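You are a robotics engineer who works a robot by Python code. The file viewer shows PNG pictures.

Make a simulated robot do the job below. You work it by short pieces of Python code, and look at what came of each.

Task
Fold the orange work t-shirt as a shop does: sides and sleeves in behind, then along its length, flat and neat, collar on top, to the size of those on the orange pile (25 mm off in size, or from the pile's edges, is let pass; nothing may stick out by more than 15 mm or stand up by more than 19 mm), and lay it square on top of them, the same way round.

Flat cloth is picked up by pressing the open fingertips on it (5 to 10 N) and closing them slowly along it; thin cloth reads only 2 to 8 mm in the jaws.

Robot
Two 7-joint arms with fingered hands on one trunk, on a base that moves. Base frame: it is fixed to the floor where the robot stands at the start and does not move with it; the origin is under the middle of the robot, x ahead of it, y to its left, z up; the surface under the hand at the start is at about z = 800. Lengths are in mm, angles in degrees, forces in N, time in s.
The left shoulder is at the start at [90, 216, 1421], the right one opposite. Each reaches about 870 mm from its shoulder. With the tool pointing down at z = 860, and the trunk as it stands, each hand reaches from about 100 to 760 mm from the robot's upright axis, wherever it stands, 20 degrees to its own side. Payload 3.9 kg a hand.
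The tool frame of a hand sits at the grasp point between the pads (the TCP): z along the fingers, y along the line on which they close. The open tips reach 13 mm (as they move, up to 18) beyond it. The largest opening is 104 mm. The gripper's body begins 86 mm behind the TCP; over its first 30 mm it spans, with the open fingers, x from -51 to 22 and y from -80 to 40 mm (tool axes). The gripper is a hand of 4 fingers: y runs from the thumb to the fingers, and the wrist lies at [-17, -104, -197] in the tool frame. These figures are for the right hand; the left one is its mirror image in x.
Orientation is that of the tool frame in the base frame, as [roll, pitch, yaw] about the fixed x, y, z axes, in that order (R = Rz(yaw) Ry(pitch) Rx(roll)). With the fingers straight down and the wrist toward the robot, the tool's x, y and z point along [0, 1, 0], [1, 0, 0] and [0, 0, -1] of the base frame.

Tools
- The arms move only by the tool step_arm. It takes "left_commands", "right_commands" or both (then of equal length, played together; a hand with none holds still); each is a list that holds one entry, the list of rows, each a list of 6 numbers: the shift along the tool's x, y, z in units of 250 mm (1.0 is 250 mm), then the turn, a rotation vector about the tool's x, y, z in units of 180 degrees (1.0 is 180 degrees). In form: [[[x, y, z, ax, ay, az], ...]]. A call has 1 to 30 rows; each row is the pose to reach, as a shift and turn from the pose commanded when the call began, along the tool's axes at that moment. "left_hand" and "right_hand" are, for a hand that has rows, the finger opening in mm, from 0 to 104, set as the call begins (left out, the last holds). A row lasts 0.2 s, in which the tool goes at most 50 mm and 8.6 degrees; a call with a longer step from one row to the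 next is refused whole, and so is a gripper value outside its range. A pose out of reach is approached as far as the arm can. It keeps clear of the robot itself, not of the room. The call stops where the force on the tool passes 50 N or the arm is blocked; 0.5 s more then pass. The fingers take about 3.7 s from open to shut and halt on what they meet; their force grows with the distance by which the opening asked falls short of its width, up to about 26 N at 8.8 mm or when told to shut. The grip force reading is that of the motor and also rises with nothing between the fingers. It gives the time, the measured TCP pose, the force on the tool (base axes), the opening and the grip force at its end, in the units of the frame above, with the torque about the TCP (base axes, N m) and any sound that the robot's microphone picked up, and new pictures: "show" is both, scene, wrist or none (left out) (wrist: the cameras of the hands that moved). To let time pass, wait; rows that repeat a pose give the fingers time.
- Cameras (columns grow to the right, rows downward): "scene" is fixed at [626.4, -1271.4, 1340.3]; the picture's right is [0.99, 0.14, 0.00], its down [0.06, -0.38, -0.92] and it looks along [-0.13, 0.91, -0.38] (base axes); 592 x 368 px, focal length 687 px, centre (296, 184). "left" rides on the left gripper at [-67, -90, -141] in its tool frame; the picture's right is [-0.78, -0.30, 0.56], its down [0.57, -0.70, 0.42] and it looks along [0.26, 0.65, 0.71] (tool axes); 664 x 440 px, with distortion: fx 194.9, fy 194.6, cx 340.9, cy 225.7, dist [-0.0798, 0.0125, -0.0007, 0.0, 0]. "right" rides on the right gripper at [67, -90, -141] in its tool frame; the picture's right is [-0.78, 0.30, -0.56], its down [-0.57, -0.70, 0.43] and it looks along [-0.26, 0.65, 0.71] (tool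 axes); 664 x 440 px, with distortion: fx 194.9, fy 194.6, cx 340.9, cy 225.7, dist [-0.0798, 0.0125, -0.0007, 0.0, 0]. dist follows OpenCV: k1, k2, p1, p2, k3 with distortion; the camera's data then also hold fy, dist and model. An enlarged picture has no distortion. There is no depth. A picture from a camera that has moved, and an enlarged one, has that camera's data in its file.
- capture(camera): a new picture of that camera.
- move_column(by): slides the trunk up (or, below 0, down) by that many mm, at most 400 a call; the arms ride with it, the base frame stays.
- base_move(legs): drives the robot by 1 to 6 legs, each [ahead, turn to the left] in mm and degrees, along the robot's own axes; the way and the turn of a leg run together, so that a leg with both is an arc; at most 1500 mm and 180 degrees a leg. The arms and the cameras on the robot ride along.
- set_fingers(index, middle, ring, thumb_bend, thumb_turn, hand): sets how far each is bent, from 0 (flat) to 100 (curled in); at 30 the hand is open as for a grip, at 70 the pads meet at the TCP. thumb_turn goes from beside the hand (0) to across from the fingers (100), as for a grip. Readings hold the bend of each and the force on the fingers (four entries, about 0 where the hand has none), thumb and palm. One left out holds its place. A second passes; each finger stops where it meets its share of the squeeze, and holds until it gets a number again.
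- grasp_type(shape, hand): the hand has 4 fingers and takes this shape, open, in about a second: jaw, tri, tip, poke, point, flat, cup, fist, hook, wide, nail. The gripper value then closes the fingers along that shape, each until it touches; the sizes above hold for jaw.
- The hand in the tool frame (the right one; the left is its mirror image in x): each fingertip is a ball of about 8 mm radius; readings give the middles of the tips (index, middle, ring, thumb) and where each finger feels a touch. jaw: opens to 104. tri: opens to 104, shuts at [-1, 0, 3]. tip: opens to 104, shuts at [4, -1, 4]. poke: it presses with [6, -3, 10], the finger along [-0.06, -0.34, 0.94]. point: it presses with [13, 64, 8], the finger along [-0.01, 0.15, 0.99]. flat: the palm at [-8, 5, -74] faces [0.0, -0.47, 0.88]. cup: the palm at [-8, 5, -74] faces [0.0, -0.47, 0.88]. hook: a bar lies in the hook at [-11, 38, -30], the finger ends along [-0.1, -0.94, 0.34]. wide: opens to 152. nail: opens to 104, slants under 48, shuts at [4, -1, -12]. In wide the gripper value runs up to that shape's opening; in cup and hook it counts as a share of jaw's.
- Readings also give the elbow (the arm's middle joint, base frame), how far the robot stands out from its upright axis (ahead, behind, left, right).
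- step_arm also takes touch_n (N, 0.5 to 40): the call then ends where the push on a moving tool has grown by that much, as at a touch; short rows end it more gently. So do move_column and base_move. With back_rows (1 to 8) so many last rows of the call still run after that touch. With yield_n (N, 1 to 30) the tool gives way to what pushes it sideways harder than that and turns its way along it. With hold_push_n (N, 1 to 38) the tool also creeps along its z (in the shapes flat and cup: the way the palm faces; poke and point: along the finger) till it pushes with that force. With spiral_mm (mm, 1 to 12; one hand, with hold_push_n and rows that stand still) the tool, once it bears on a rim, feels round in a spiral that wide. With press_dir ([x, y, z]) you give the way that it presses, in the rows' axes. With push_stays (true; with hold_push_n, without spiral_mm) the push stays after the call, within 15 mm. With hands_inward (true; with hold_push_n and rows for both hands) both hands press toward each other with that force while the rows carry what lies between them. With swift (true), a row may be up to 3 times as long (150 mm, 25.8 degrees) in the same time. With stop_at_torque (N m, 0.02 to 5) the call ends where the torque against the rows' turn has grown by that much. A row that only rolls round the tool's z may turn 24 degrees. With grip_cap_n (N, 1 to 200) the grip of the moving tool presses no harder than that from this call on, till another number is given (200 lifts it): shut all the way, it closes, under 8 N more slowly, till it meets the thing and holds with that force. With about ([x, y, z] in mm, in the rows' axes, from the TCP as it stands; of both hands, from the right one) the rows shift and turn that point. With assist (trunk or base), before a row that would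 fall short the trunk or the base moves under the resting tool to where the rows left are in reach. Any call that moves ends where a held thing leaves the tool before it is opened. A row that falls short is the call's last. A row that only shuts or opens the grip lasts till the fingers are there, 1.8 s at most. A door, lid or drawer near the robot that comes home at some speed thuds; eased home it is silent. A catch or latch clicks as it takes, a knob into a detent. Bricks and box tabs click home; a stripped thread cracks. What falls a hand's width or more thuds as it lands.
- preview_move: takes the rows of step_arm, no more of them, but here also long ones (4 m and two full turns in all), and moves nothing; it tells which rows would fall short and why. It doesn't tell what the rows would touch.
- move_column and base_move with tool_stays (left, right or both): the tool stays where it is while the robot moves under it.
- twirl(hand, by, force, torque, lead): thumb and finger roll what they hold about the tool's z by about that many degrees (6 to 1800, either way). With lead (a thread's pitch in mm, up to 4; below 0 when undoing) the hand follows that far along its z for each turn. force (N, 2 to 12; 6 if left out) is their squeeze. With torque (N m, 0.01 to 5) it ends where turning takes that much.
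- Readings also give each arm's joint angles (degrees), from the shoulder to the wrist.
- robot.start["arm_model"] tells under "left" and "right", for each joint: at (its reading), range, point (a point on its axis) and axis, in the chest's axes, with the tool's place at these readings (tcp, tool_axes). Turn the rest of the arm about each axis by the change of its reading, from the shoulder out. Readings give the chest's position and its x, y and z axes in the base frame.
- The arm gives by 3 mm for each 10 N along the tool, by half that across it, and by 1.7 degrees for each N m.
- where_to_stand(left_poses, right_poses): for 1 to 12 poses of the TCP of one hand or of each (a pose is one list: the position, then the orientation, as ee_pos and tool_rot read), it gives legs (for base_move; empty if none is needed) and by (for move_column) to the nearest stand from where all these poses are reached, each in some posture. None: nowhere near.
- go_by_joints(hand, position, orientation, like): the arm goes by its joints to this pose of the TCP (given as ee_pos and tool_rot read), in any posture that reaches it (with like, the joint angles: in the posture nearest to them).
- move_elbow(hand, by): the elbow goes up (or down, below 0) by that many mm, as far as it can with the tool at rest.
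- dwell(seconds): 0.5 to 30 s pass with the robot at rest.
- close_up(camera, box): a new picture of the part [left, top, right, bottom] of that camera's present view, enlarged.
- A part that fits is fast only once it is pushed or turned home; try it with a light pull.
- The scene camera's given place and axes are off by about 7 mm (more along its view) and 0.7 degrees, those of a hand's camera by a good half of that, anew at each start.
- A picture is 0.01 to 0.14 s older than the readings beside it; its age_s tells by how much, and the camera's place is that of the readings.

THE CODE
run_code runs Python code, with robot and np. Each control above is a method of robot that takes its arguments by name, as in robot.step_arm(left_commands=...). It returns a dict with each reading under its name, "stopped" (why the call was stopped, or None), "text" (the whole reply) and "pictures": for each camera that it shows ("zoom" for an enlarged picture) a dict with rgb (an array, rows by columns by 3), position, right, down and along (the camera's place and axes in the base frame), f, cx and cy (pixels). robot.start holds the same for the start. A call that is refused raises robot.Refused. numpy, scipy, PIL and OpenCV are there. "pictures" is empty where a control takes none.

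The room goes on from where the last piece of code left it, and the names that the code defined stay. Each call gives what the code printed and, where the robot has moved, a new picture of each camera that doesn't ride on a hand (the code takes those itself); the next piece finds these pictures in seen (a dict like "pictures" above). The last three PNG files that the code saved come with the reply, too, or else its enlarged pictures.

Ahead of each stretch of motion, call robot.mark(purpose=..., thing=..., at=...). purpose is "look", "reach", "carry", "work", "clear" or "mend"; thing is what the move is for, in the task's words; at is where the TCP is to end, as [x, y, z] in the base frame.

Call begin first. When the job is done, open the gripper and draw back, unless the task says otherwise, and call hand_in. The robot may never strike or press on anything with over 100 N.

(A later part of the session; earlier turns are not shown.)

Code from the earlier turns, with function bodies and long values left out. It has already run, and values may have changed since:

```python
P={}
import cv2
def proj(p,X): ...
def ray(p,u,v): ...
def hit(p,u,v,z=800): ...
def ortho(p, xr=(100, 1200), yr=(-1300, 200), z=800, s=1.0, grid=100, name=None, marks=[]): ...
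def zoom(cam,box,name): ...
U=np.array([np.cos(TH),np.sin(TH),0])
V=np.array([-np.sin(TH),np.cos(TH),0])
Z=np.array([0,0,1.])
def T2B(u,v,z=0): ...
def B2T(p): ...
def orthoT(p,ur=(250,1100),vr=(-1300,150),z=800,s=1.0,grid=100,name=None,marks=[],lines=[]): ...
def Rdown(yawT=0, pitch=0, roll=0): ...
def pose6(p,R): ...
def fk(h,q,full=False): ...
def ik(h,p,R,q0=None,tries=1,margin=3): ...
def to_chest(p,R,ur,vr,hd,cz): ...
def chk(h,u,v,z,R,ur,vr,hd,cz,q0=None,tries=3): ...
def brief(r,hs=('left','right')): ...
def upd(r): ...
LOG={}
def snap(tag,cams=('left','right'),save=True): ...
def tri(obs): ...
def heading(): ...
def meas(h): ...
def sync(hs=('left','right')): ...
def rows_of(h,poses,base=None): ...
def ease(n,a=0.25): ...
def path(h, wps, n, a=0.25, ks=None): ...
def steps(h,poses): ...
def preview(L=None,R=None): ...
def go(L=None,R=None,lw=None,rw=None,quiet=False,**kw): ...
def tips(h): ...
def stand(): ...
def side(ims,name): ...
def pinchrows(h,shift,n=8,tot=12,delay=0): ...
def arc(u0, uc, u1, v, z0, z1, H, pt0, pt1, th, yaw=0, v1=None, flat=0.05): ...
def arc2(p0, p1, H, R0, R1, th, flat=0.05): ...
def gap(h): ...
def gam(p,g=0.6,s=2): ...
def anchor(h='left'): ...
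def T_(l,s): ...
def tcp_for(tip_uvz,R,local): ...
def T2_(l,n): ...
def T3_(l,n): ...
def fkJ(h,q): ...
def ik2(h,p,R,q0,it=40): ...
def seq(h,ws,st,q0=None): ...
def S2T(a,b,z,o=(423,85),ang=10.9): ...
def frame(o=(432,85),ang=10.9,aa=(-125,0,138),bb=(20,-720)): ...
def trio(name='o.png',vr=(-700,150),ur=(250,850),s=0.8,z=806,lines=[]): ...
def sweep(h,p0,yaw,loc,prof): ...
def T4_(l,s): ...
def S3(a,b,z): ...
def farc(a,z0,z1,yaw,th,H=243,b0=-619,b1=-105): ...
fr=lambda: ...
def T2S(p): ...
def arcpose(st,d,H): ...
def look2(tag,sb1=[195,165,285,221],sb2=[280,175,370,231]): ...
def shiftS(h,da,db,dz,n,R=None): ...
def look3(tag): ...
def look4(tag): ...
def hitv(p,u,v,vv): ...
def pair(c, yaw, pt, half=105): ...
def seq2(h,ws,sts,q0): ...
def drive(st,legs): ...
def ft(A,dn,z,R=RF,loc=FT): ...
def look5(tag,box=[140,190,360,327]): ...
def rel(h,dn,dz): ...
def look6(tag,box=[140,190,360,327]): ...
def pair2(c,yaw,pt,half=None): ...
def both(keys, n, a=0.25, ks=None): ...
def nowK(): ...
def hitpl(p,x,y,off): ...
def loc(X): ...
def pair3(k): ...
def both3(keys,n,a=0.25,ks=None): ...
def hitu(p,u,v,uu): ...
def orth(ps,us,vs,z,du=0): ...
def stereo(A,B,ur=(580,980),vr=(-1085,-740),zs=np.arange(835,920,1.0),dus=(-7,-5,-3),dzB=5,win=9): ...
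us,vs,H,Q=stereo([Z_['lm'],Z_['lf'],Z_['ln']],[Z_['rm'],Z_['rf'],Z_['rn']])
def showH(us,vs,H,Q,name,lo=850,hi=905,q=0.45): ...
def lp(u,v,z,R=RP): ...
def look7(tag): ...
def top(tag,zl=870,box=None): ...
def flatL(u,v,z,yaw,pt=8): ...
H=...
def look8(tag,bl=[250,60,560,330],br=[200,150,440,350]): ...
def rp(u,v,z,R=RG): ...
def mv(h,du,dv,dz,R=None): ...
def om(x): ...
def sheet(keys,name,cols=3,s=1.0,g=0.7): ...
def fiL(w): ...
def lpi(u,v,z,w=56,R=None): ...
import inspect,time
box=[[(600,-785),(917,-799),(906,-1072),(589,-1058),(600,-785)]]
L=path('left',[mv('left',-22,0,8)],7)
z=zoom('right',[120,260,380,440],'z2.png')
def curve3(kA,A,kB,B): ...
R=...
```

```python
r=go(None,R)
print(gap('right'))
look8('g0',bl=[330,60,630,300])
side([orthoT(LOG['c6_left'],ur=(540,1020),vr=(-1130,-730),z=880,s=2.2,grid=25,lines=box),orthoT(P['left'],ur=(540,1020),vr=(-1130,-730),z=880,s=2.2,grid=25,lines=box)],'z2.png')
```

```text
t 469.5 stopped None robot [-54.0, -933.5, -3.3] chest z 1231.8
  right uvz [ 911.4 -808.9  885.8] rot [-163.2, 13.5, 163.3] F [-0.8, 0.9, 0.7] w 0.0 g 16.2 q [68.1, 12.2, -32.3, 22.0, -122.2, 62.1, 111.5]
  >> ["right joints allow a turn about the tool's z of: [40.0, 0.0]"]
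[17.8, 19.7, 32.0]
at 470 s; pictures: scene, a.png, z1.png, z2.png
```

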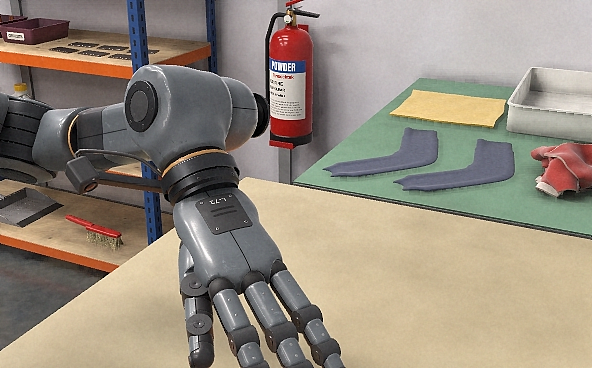

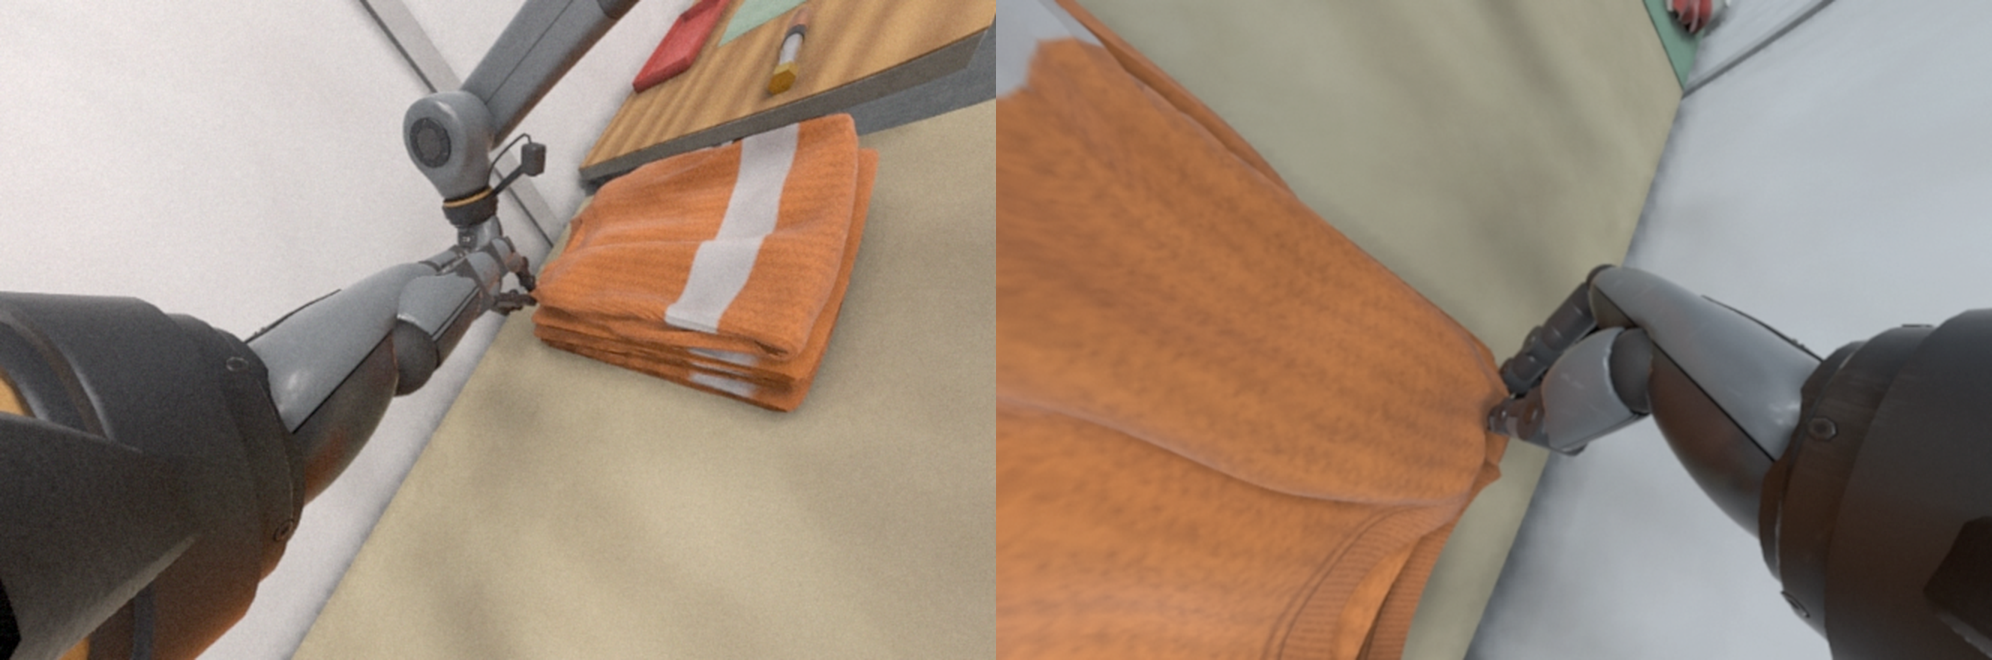

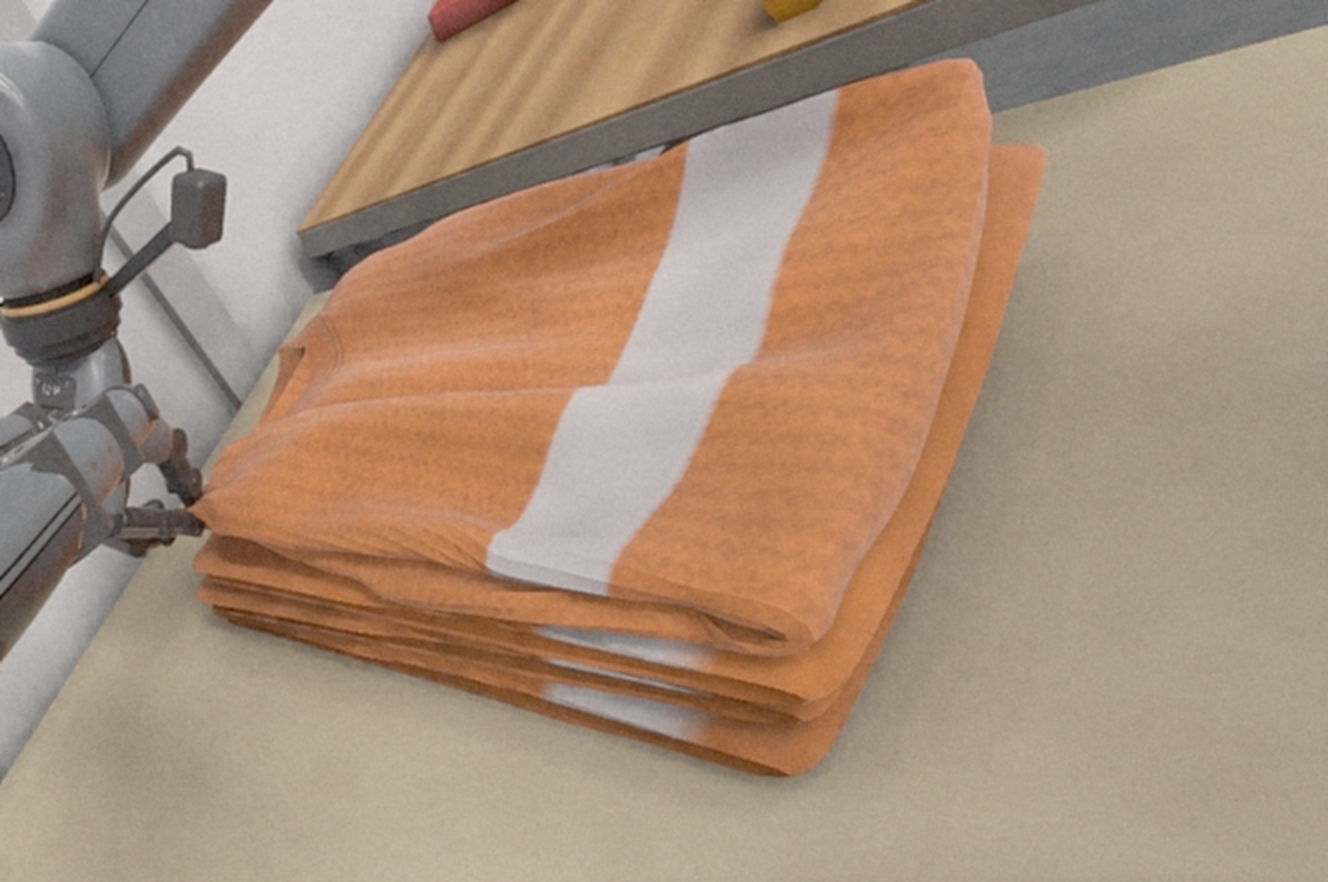

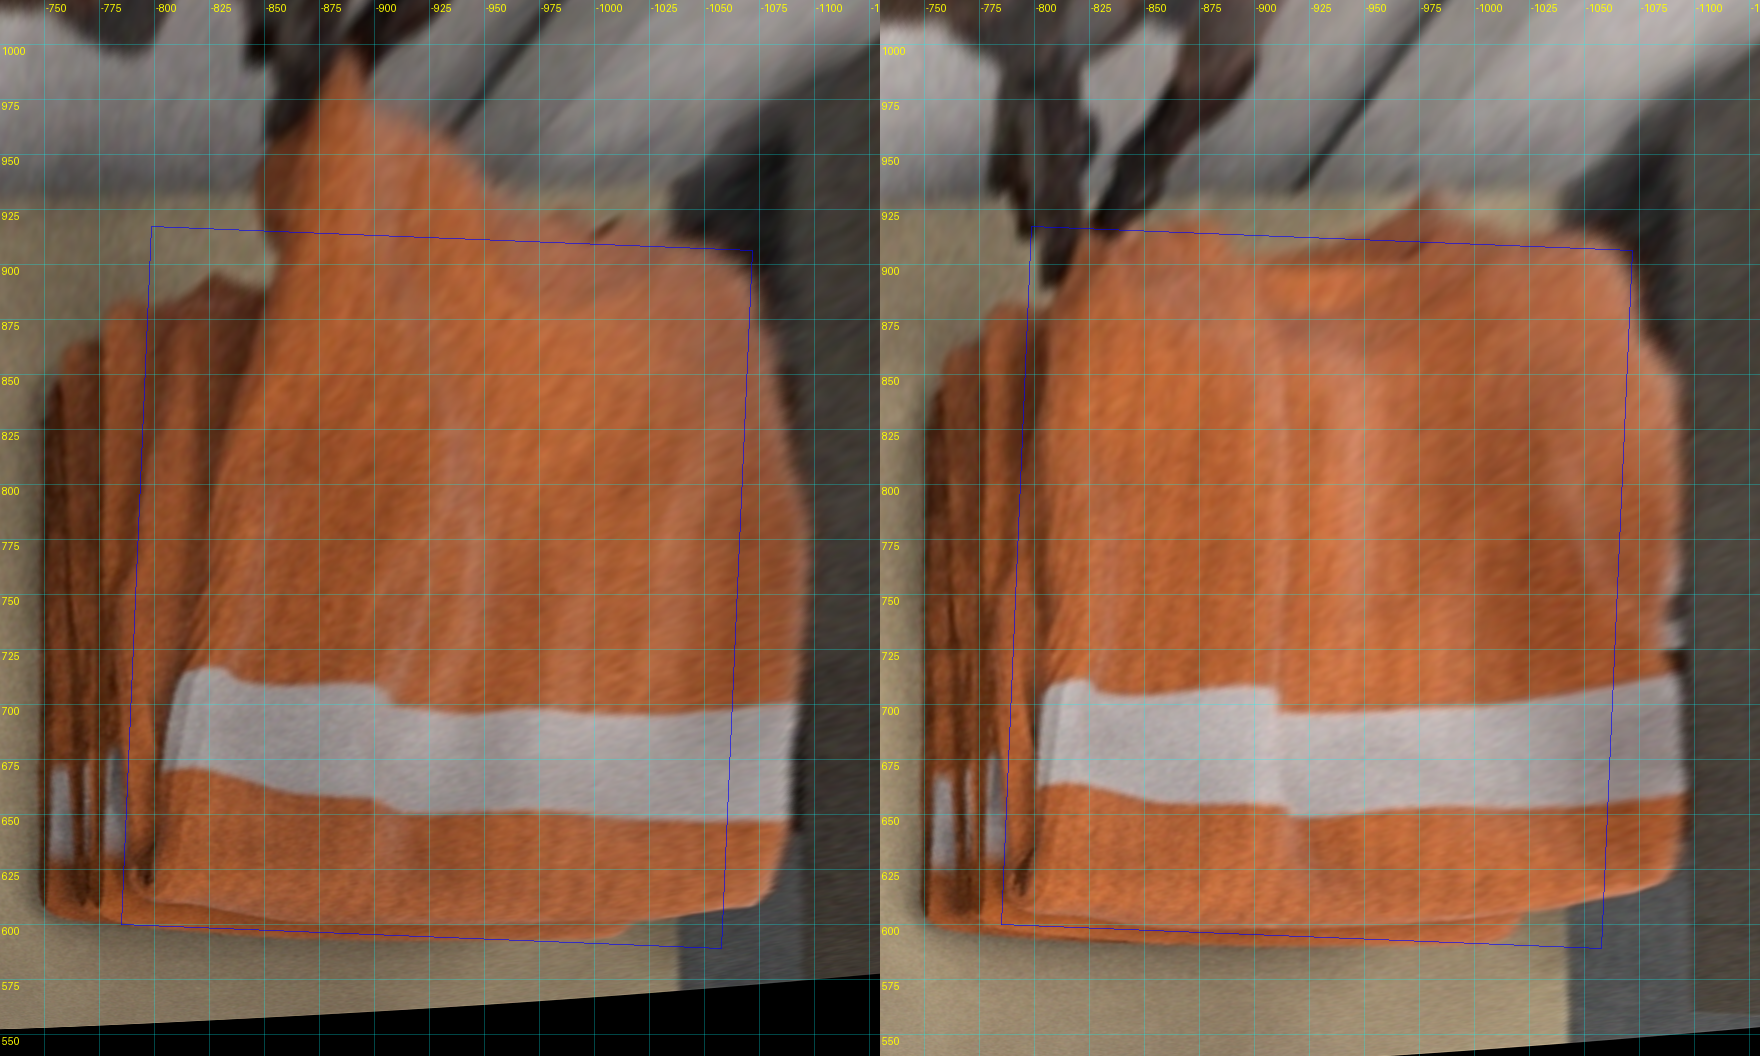

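```python
robot.mark(purpose='clear',thing='orange work t-shirt',at=list(map(float,T2B(830,-1120,1010))))
Rr=Rdown(85,-16,-14)
R=path('right',[((911,-809,883),Rr),((911,-809,889),Rr)],7,ks=[0,0.35,1])
preview(None,R)
r=go(None,R,rw=50)
print(tips('right'),gap('right'))
look8('g1',bl=[330,130,480,250],br=[200,150,440,350])
```

```text
R steps [2.5 0. ]
every row is in reach
right fingertips at the last pose, as now bent (base frame): [[658.0, -1019.0, 883.0], [675.0, -1024.0, 886.0], [691.0, -1030.0, 895.0], [660.0, -1036.0, 889.0]]
t 472.0 stopped None robot [-54.0, -933.5, -3.3] chest z 1231.8
  right uvz [ 911.6 -809.1  888.5] rot [-163.3, 13.5, 163.3] F [-0.7, 0.9, 0.4] w 49.6 g 0.0 q [67.9, 12.6, -32.5, 23.0, -122.1, 62.5, 111.9]
  >> ["right joints allow a turn about the tool's z of: [40.0, 0.0]"]
[[ 905.8 -779.9  873.1]
 [ 926.3 -778.8  878.1]
 [ 945.3 -778.2  885.7]
 [ 908.5 -842.6  895.1]] [66.6, 68.4, 74.8]
at 472 s; pictures: scene, a.png, z1.png, z2.png
```

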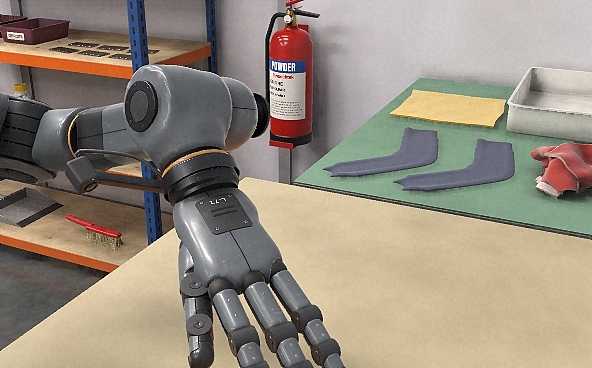

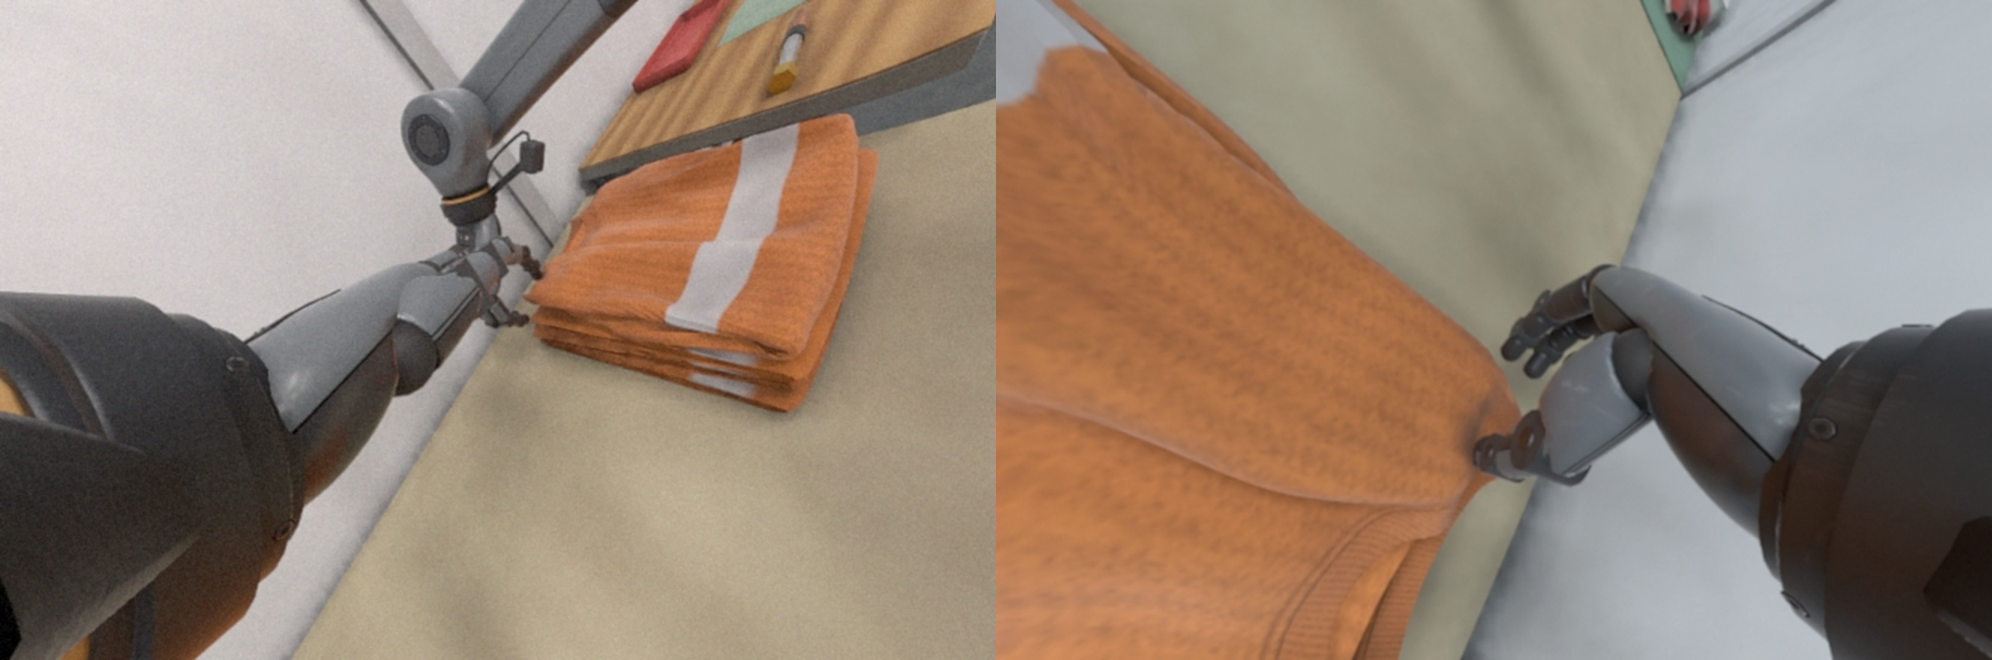

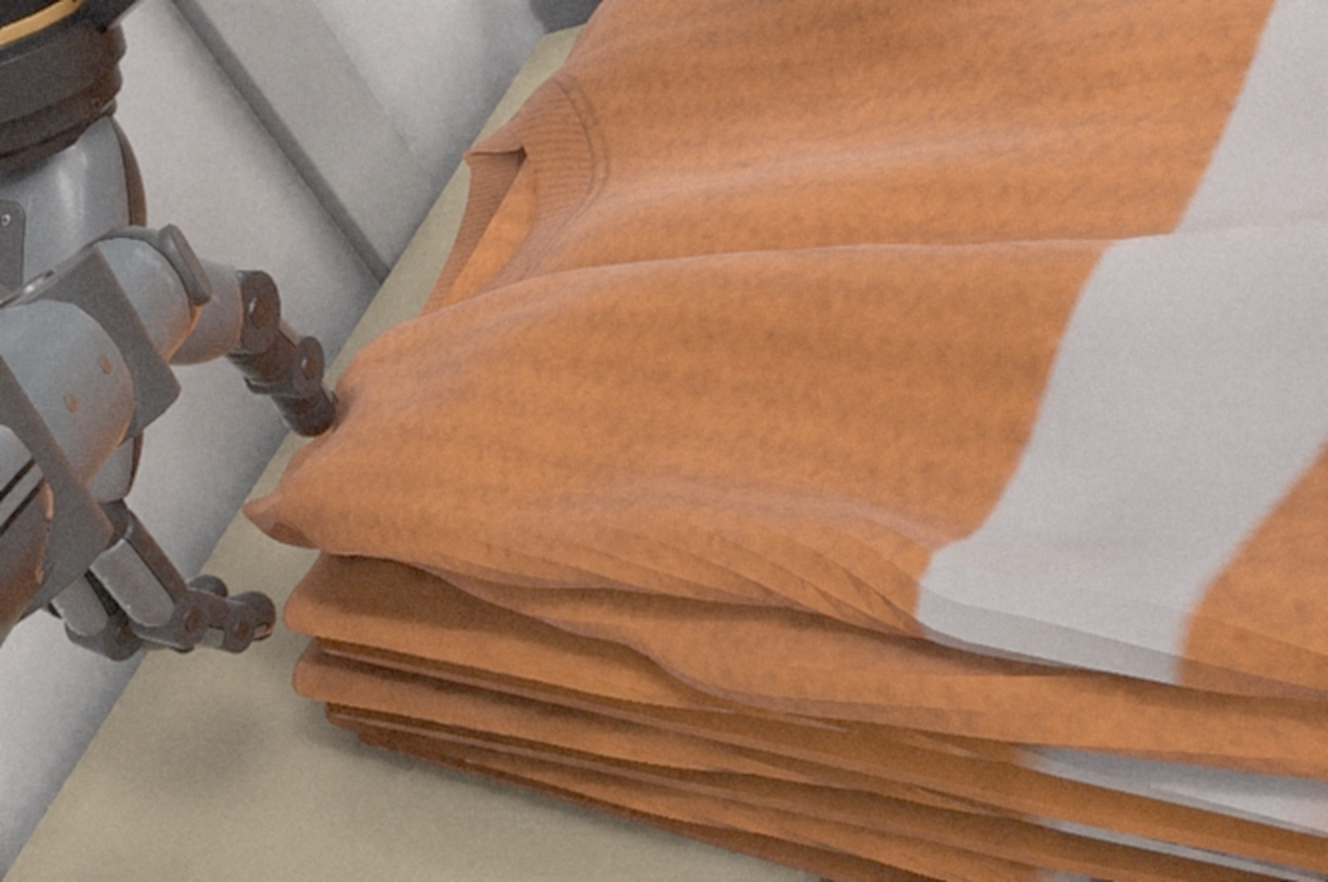

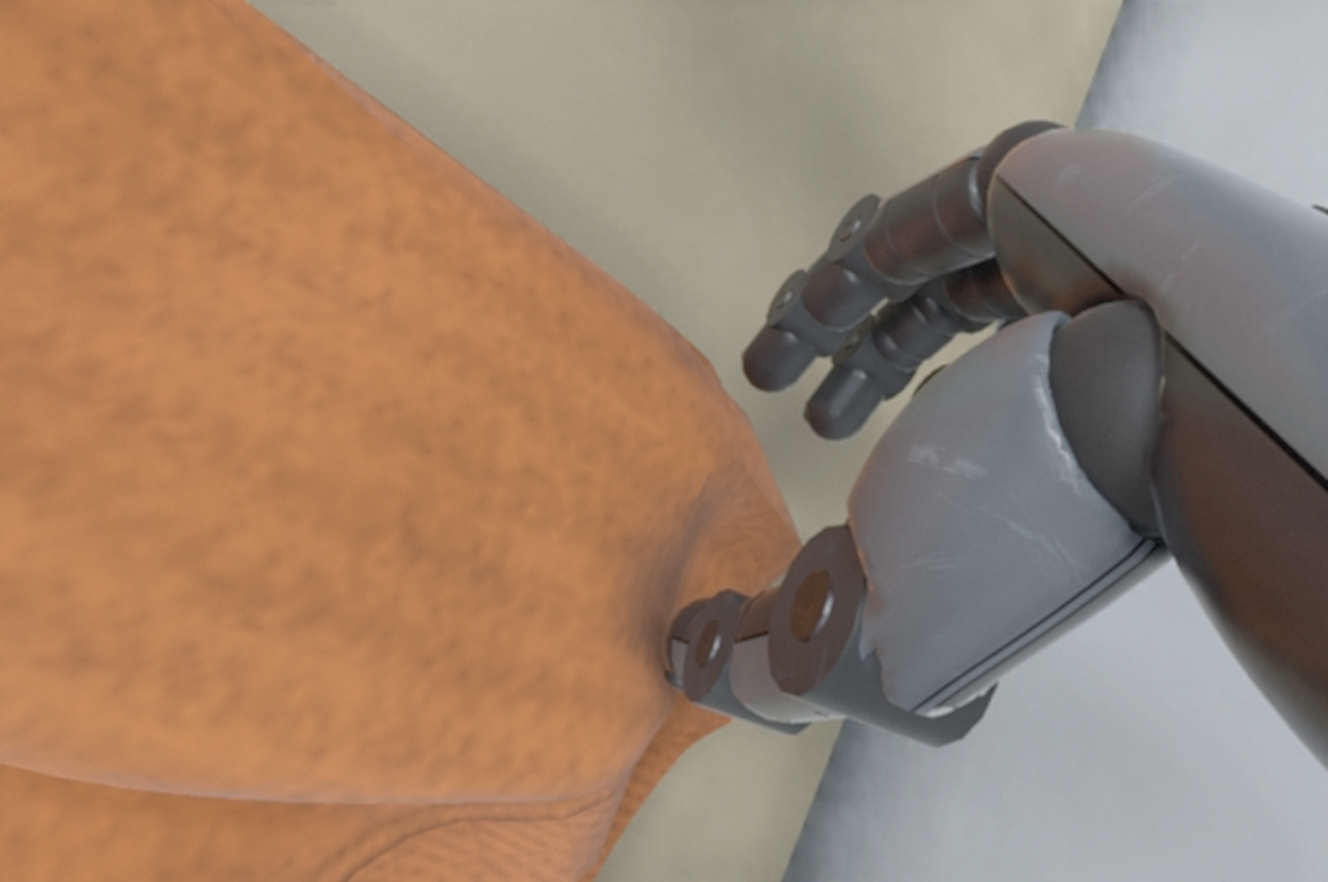

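```python
for k in LOG:
    if k.endswith('_lf'):
        p=LOG[k[:-3]+'_left']; q=LOG[k[:-3]+'_right']; print(k,B2T(p['position']).round(),B2T(p['along']).round(2),B2T(q['position']).round(),B2T(q['along']).round(2))
R=path('right',[((909,-812,935),Rdown(84,-12,-13)),((875,-930,1000),Rdown(55,0,-6)),((830,-1120,1010),Rdown(10,4,0))],24)
L=path('left',[mv('left',0,0,0.5),((830,-722,1005),Rdown(-10,4))],24,ks=[0,0.4,1])
preview(L,R)
for Q,sx in ((L,-1),(R,1)):
    p,Rm=Q[-1]; print(B2T(p+Rm@np.array([67*sx,-90,-141.])).round(),B2T(Rm@np.array([-.26*sx,.65,.71])).round(2))
```

```text
Traceback (most recent call last):
  File "code222", line 3, in <module>
    p=LOG[k[:-3]+'_left']; q=LOG[k[:-3]+'_right']; print(k,B2T(p['position']).round(),B2T(p['along']).round(2),B2T(q['position']).round(),B2T(q['along']).round(2))
      ~~~^^^^^^^^^^^^^^^^
KeyError: '102_left'
at 472 s; pictures: none, as the robot has not moved
```

```python
for k in LOG:
    if k.endswith('_lf') and k[:-3]+'_left' in LOG:
        p=LOG[k[:-3]+'_left']; q=LOG[k[:-3]+'_right']; print(k,B2T(p['position']).round(),B2T(p['along']).round(2),B2T(q['position']).round(),B2T(q['along']).round(2))
R=path('right',[((909,-812,935),Rdown(84,-12,-13)),((875,-930,1000),Rdown(55,0,-6)),((830,-1120,1010),Rdown(10,4,0))],24)
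L=path('left',[mv('left',0,0,0.5),((830,-722,1005),Rdown(-10,4))],24,ks=[0,0.4,1])
preview(L,R)
for Q,sx in ((L,-1),(R,1)):
    p,Rm=Q[-1]; print(B2T(p+Rm@np.array([67*sx,-90,-141.])).round(),B2T(Rm@np.array([-.26*sx,.65,.71])).round(2))
```

```text
111_lf [ 733. -772. 1148.] [ 0.66  0.15 -0.74] [  734. -1070.  1153.] [ 0.66 -0.15 -0.73]
L steps [15.8  2.4]
R steps [23.8  4.8]
every row is in reach
left fingertips at the last pose, as now bent (base frame): [[686.0, -971.0, 1036.0], [708.0, -951.0, 1032.0], [712.0, -922.0, 1036.0], [639.0, -977.0, 1055.0]]
right fingertips at the last pose, as now bent (base frame): [[535.0, -1292.0, 1011.0], [533.0, -1313.0, 1011.0], [531.0, -1334.0, 1014.0], [468.0, -1296.0, 1007.0]]
[ 720. -771. 1139.] [ 0.73  0.13 -0.66]
[  720. -1071.  1144.] [ 0.73 -0.13 -0.66]
at 472 s; pictures: scene
```

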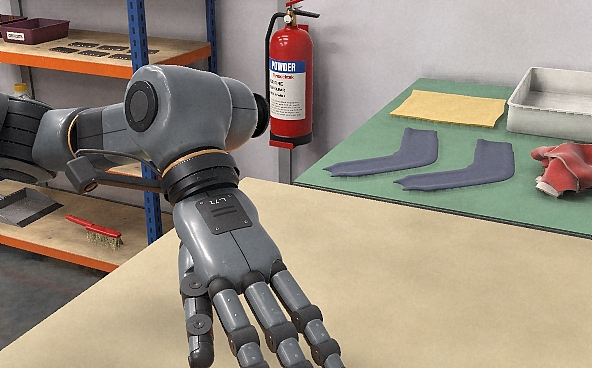

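```python
R=path('right',[((909,-812,935),Rdown(84,-12,-13)),((875,-930,1000),Rdown(55,0,-6)),((830,-1120,1010),Rdown(10,-2,0))],22)
L=path('left',[mv('left',0,0,0.5),((830,-722,1005),Rdown(-10,-2))],22,ks=[0,0.4,1])
preview(L,R)
r=go(L,R,rw=90)
top('g2',zl=875,box=box)
```

```text
L steps [17.4  2.8]
R steps [26.1  5.2]
every row is in reach
left fingertips at the last pose, as now bent (base frame): [[688.0, -973.0, 1027.0], [710.0, -952.0, 1021.0], [714.0, -923.0, 1025.0], [643.0, -979.0, 1049.0]]
right fingertips at the last pose, as now bent (base frame): [[535.0, -1292.0, 1007.0], [533.0, -1313.0, 1007.0], [531.0, -1334.0, 1010.0], [467.0, -1296.0, 1010.0]]
t 476.8 stopped None robot [-54.0, -933.5, -3.3] chest z 1231.9
  left uvz [ 830.3 -721.6 1005. ] rot [-178.0, 0.3, 64.6] F [0.2, -0.4, 0.1] w 96.0 g 0.1 q [42.6, 7.1, 0.4, 82.1, -163.3, 88.0, 172.5]
  right uvz [  828.4 -1119.7  1012.2] rot [-178.1, 0.4, 84.1] F [-0.2, 1.3, 0.4] w 92.0 g 0.0 q [21.3, 23.6, 22.7, 104.5, -156.9, 97.2, 172.6]
  >> ["left joints allow a turn about the tool's z of: [80.0, 0.0]", "right joints allow a turn about the tool's z of: [0.0, -360.0]"]
[ 734. -771. 1149.] [  733. -1068.  1155.]
at 477 s; pictures: scene, a.png, o.png, z1.png
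```

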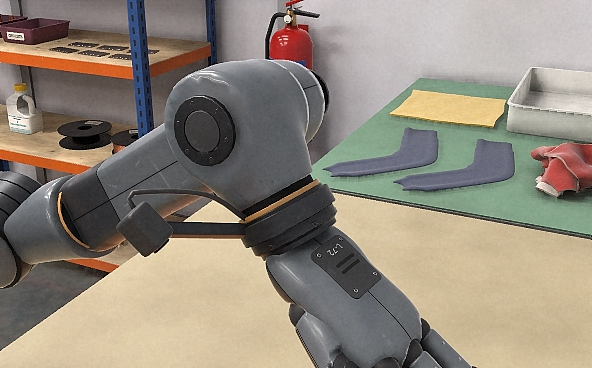

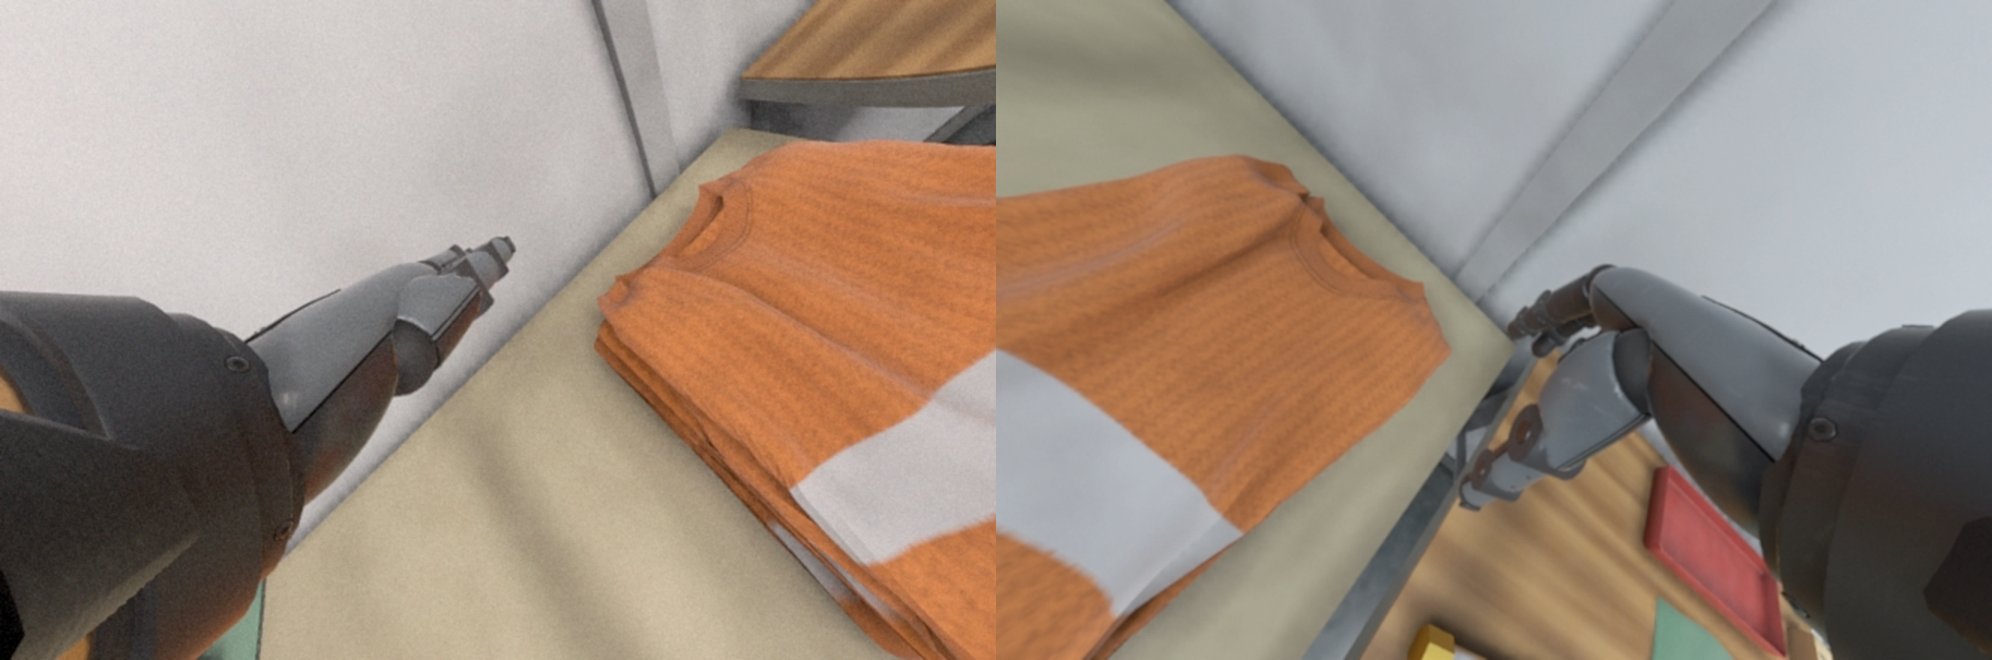

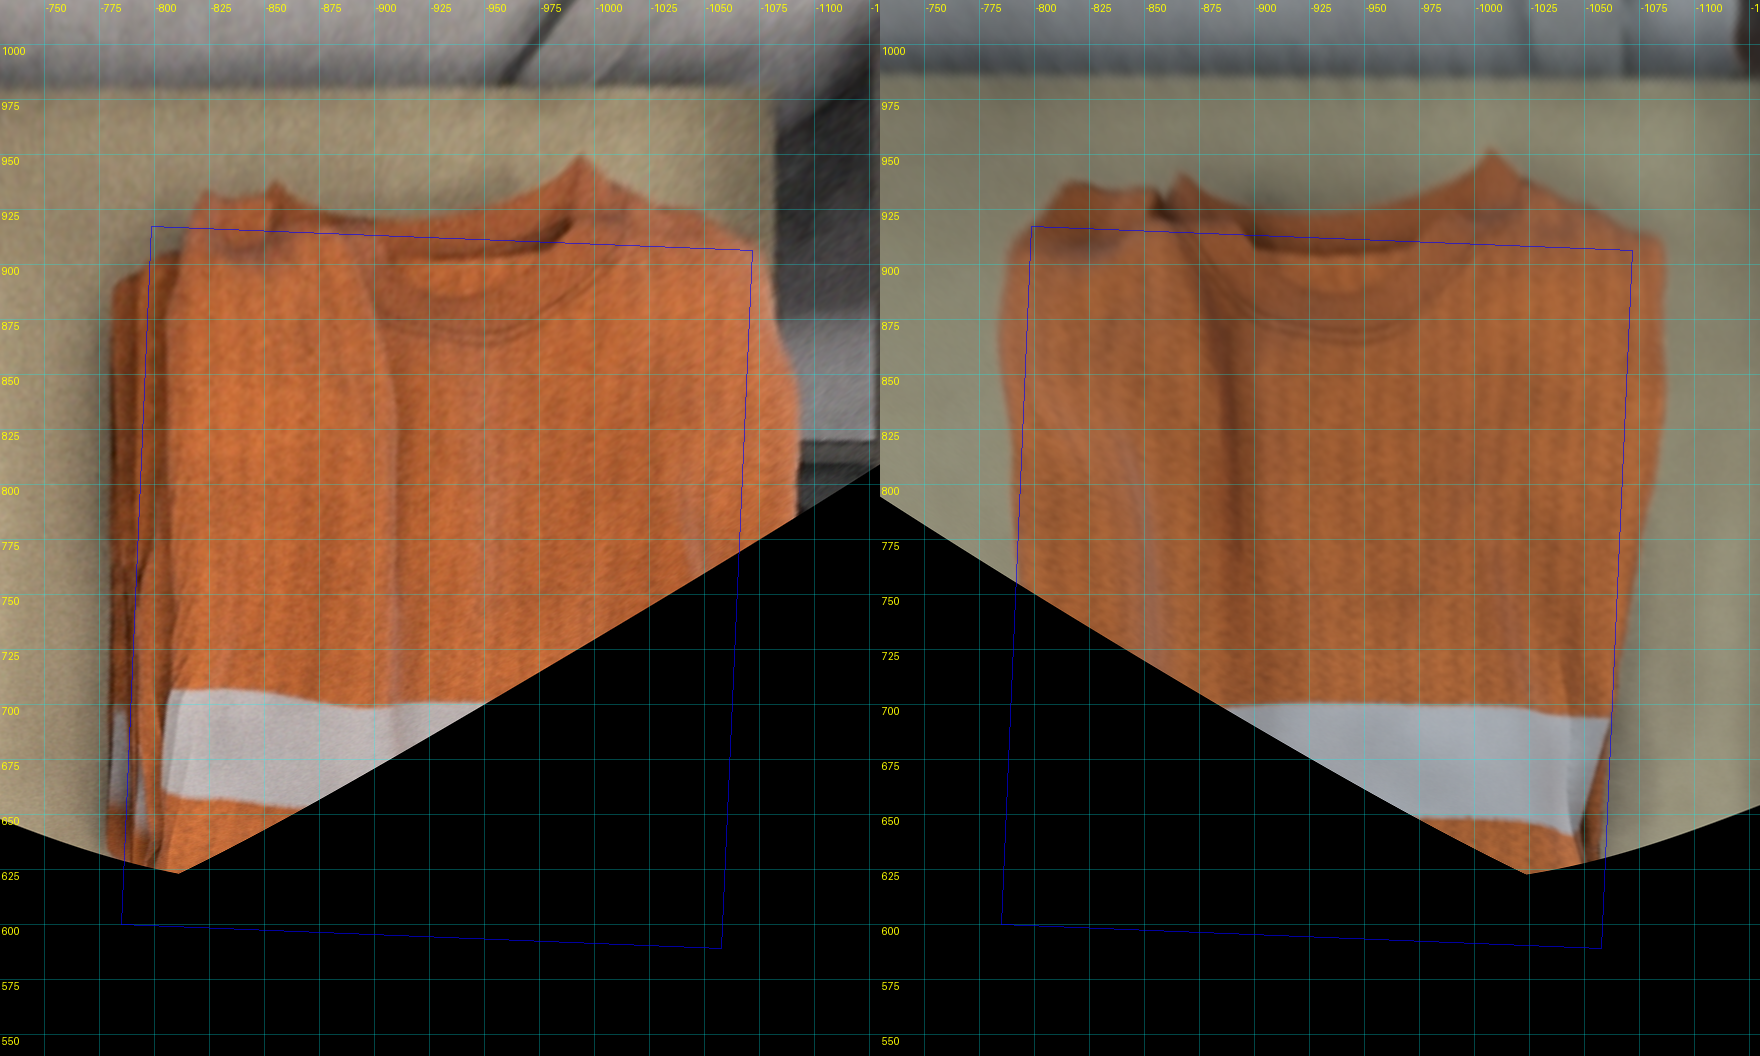

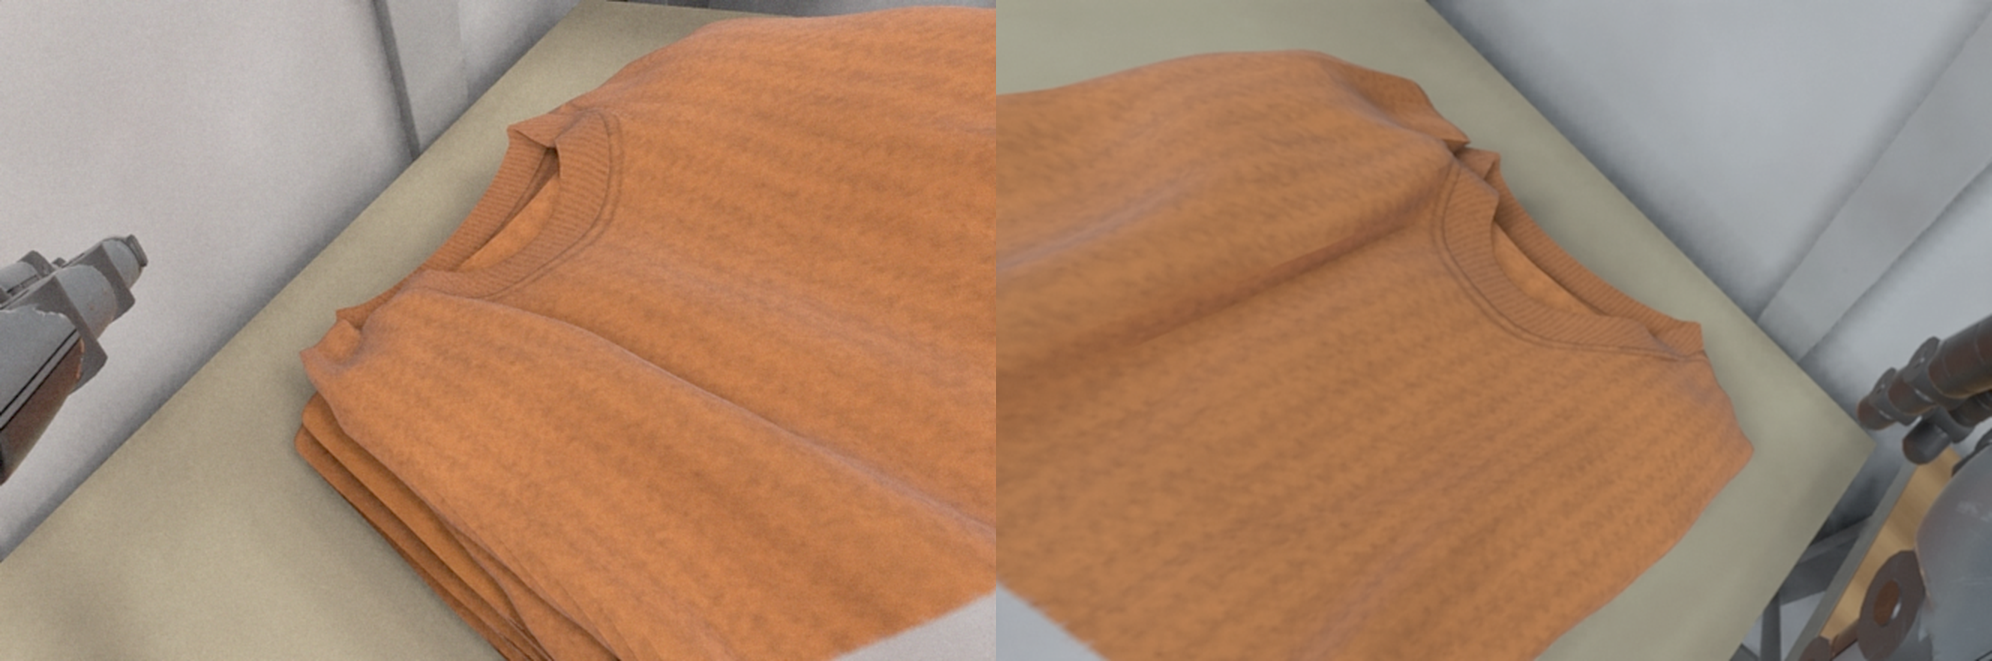

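```python
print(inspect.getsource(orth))
us,vs,H,Q=stereo(LOG['g2_left'],LOG['g2_right'],ur=(640,980),vr=(-1100,-770),zs=np.arange(850,920,1.0),dus=(-6,-4,-2,0,2))
showH(us,vs,H,Q,'z1.png',lo=860,hi=910,q=0.35)
```

```text
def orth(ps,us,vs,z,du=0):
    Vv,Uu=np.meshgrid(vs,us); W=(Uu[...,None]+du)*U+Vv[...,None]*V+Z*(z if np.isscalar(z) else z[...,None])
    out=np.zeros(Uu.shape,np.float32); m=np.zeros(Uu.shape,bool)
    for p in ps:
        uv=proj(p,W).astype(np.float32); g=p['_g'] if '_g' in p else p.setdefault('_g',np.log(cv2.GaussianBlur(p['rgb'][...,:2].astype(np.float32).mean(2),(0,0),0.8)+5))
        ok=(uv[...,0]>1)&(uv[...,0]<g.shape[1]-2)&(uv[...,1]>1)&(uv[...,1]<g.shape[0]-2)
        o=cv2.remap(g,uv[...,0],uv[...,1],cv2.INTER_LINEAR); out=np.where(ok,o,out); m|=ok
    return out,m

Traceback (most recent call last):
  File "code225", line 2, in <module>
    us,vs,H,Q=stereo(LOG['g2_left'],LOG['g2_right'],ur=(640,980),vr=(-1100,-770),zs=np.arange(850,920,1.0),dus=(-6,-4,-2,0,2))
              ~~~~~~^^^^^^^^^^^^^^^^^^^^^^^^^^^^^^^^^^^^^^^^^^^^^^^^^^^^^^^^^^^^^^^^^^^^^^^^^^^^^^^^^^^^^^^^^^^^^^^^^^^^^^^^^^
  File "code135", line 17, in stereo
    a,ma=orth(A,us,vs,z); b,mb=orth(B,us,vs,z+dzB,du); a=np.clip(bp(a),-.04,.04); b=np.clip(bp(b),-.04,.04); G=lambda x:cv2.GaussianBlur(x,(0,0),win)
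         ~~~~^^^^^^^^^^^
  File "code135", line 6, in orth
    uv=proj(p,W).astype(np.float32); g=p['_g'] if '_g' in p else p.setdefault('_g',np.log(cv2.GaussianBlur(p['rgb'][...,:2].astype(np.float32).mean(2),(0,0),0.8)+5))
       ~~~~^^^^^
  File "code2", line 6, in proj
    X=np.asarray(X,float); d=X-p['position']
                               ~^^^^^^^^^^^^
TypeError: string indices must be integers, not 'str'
at 477 s; pictures: none, as the robot has not moved
```

```python
def stereo2(tag,**kw):
    A=[LOG[tag+k] for k in ('_left','_lm','_lf')]; B=[LOG[tag+k] for k in ('_right','_rm','_rf')]
    return stereo(A,B,**kw)
us,vs,H,Q=stereo2('g2',ur=(640,980),vr=(-1100,-770),zs=np.arange(850,920,1.0),dus=(-4,-2,0,2,4))
showH(us,vs,H,Q,'z1.png',lo=860,hi=910,q=0.35)
```

```text
-4 0.3036412
-2 0.33305714
0 0.38285497
2 0.38009405
4 0.34585974
at 477 s; pictures: z1.png
```

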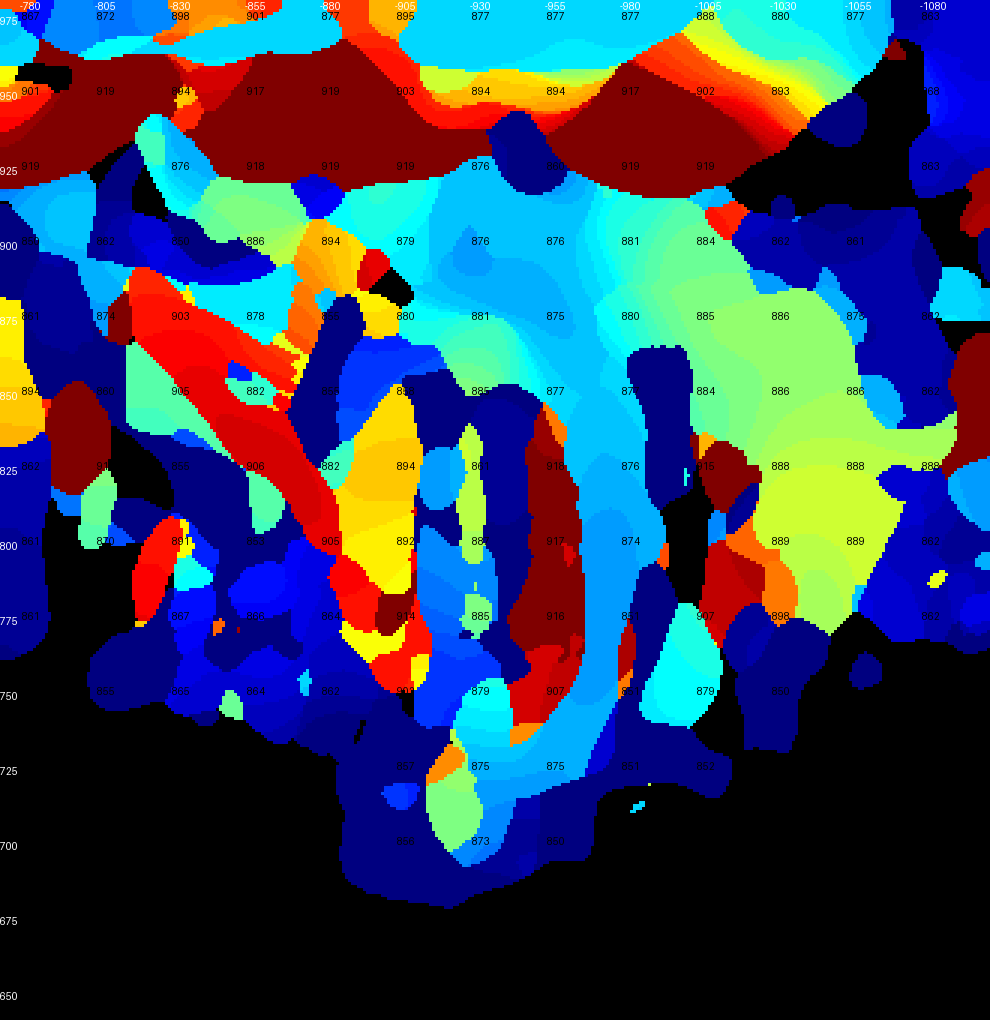

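```python
def tiles(cam,ur=(590,970),vr=(-1100,-780),z=880,w=170,h=113):
    p=robot.capture(camera=cam)['pictures'][cam]
    Vv,Uu=np.meshgrid(np.arange(vr[0],vr[1],5.),np.arange(ur[0],ur[1],5.)); W=Uu[...,None]*U+Vv[...,None]*V+Z*z
    uv=proj(p,W).reshape(-1,2); ok=(uv[:,0]>0)&(uv[:,0]<664)&(uv[:,1]>0)&(uv[:,1]<440); uv=uv[ok]
    out=[p]
    x0,y0=uv.min(0); x1,y1=uv.max(0)
    for x in np.arange(x0,x1,w*0.8):
        for y in np.arange(y0,y1,h*0.8):
            xx=int(min(x,664-w)); yy=int(min(y,440-h))
            if ((uv[:,0]>xx+10)&(uv[:,0]<xx+w-10)&(uv[:,1]>yy+8)&(uv[:,1]<yy+h-8)).any():
                out.append(robot.close_up(camera=cam,box=[xx,yy,xx+w,yy+h])['pictures']['zoom'])
    return out
def stereo3(A,B,ur=(640,980),vr=(-1100,-770),zs=np.arange(850,920,1.0),dus=(0,1.5),dzB=5,win=6,sm=0.02):
    us=np.arange(ur[1],ur[0],-1.); vs=np.arange(vr[1],vr[0],-1.)
    def bp(x):
        y=cv2.GaussianBlur(x,(0,0),0.9); y=y-cv2.GaussianBlur(y,(1,0),sigmaX=0.01,sigmaY=3.5); return np.clip(y,-.02,.02)
    G=lambda x:cv2.GaussianBlur(x,(0,0),win); vol=[]
    for z in zs:
        a,ma=orth(A,us,vs,z); a=bp(a); aa=G(a*a); c=[]
        for du in dus:
            b,mb=orth(B,us,vs,z+dzB,du); b=bp(b); c.append(np.where(ma&mb,G(a*b)/np.sqrt(aa*G(b*b)+1e-12),0))
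        vol.append(c)
    vol=np.array(vol); print([round(float(vol[:,i].max(0)[60:250,60:290].mean()),3) for i in range(len(dus))])
    vol=vol.max(1); C=(1-vol).astype(np.float32)
    # semi-global smoothing
    S=np.zeros_like(C); P1,P2=0.08,2.5
    for ax in (1,2):
        for rev in (False,True):
            X=np.moveaxis(C,ax,0); X=X[::-1] if rev else X; Lr=np.empty_like(X); Lr[0]=X[0]
            for i in range(1,len(X)):
                pv=Lr[i-1]; m=pv.min(0); up=np.vstack([pv[:1]+9,pv[:-1]]); dn=np.vstack([pv[1:],pv[-1:]+9])
                Lr[i]=X[i]+np.minimum(np.minimum(pv,np.minimum(up,dn)+P1),m+P2)-m
            Lr=Lr[::-1] if rev else Lr; S+=np.moveaxis(Lr,0,ax)
    k=S.argmin(0); return us,vs,zs[k],np.take_along_axis(vol,k[None],0)[0]
TA=tiles('left'); TB=tiles('right'); print(len(TA),len(TB))
t=time.time(); us,vs,H,Q=stereo3(TA,TB,dus=(-1,0.5,2)); print(time.time()-t)
showH(us,vs,H,Q,'z1.png',lo=860,hi=910,q=0.2)
```

```text
16 11
[0.367, 0.496, 0.418]
21.036810636520386
at 477 s; pictures: z1.png
```

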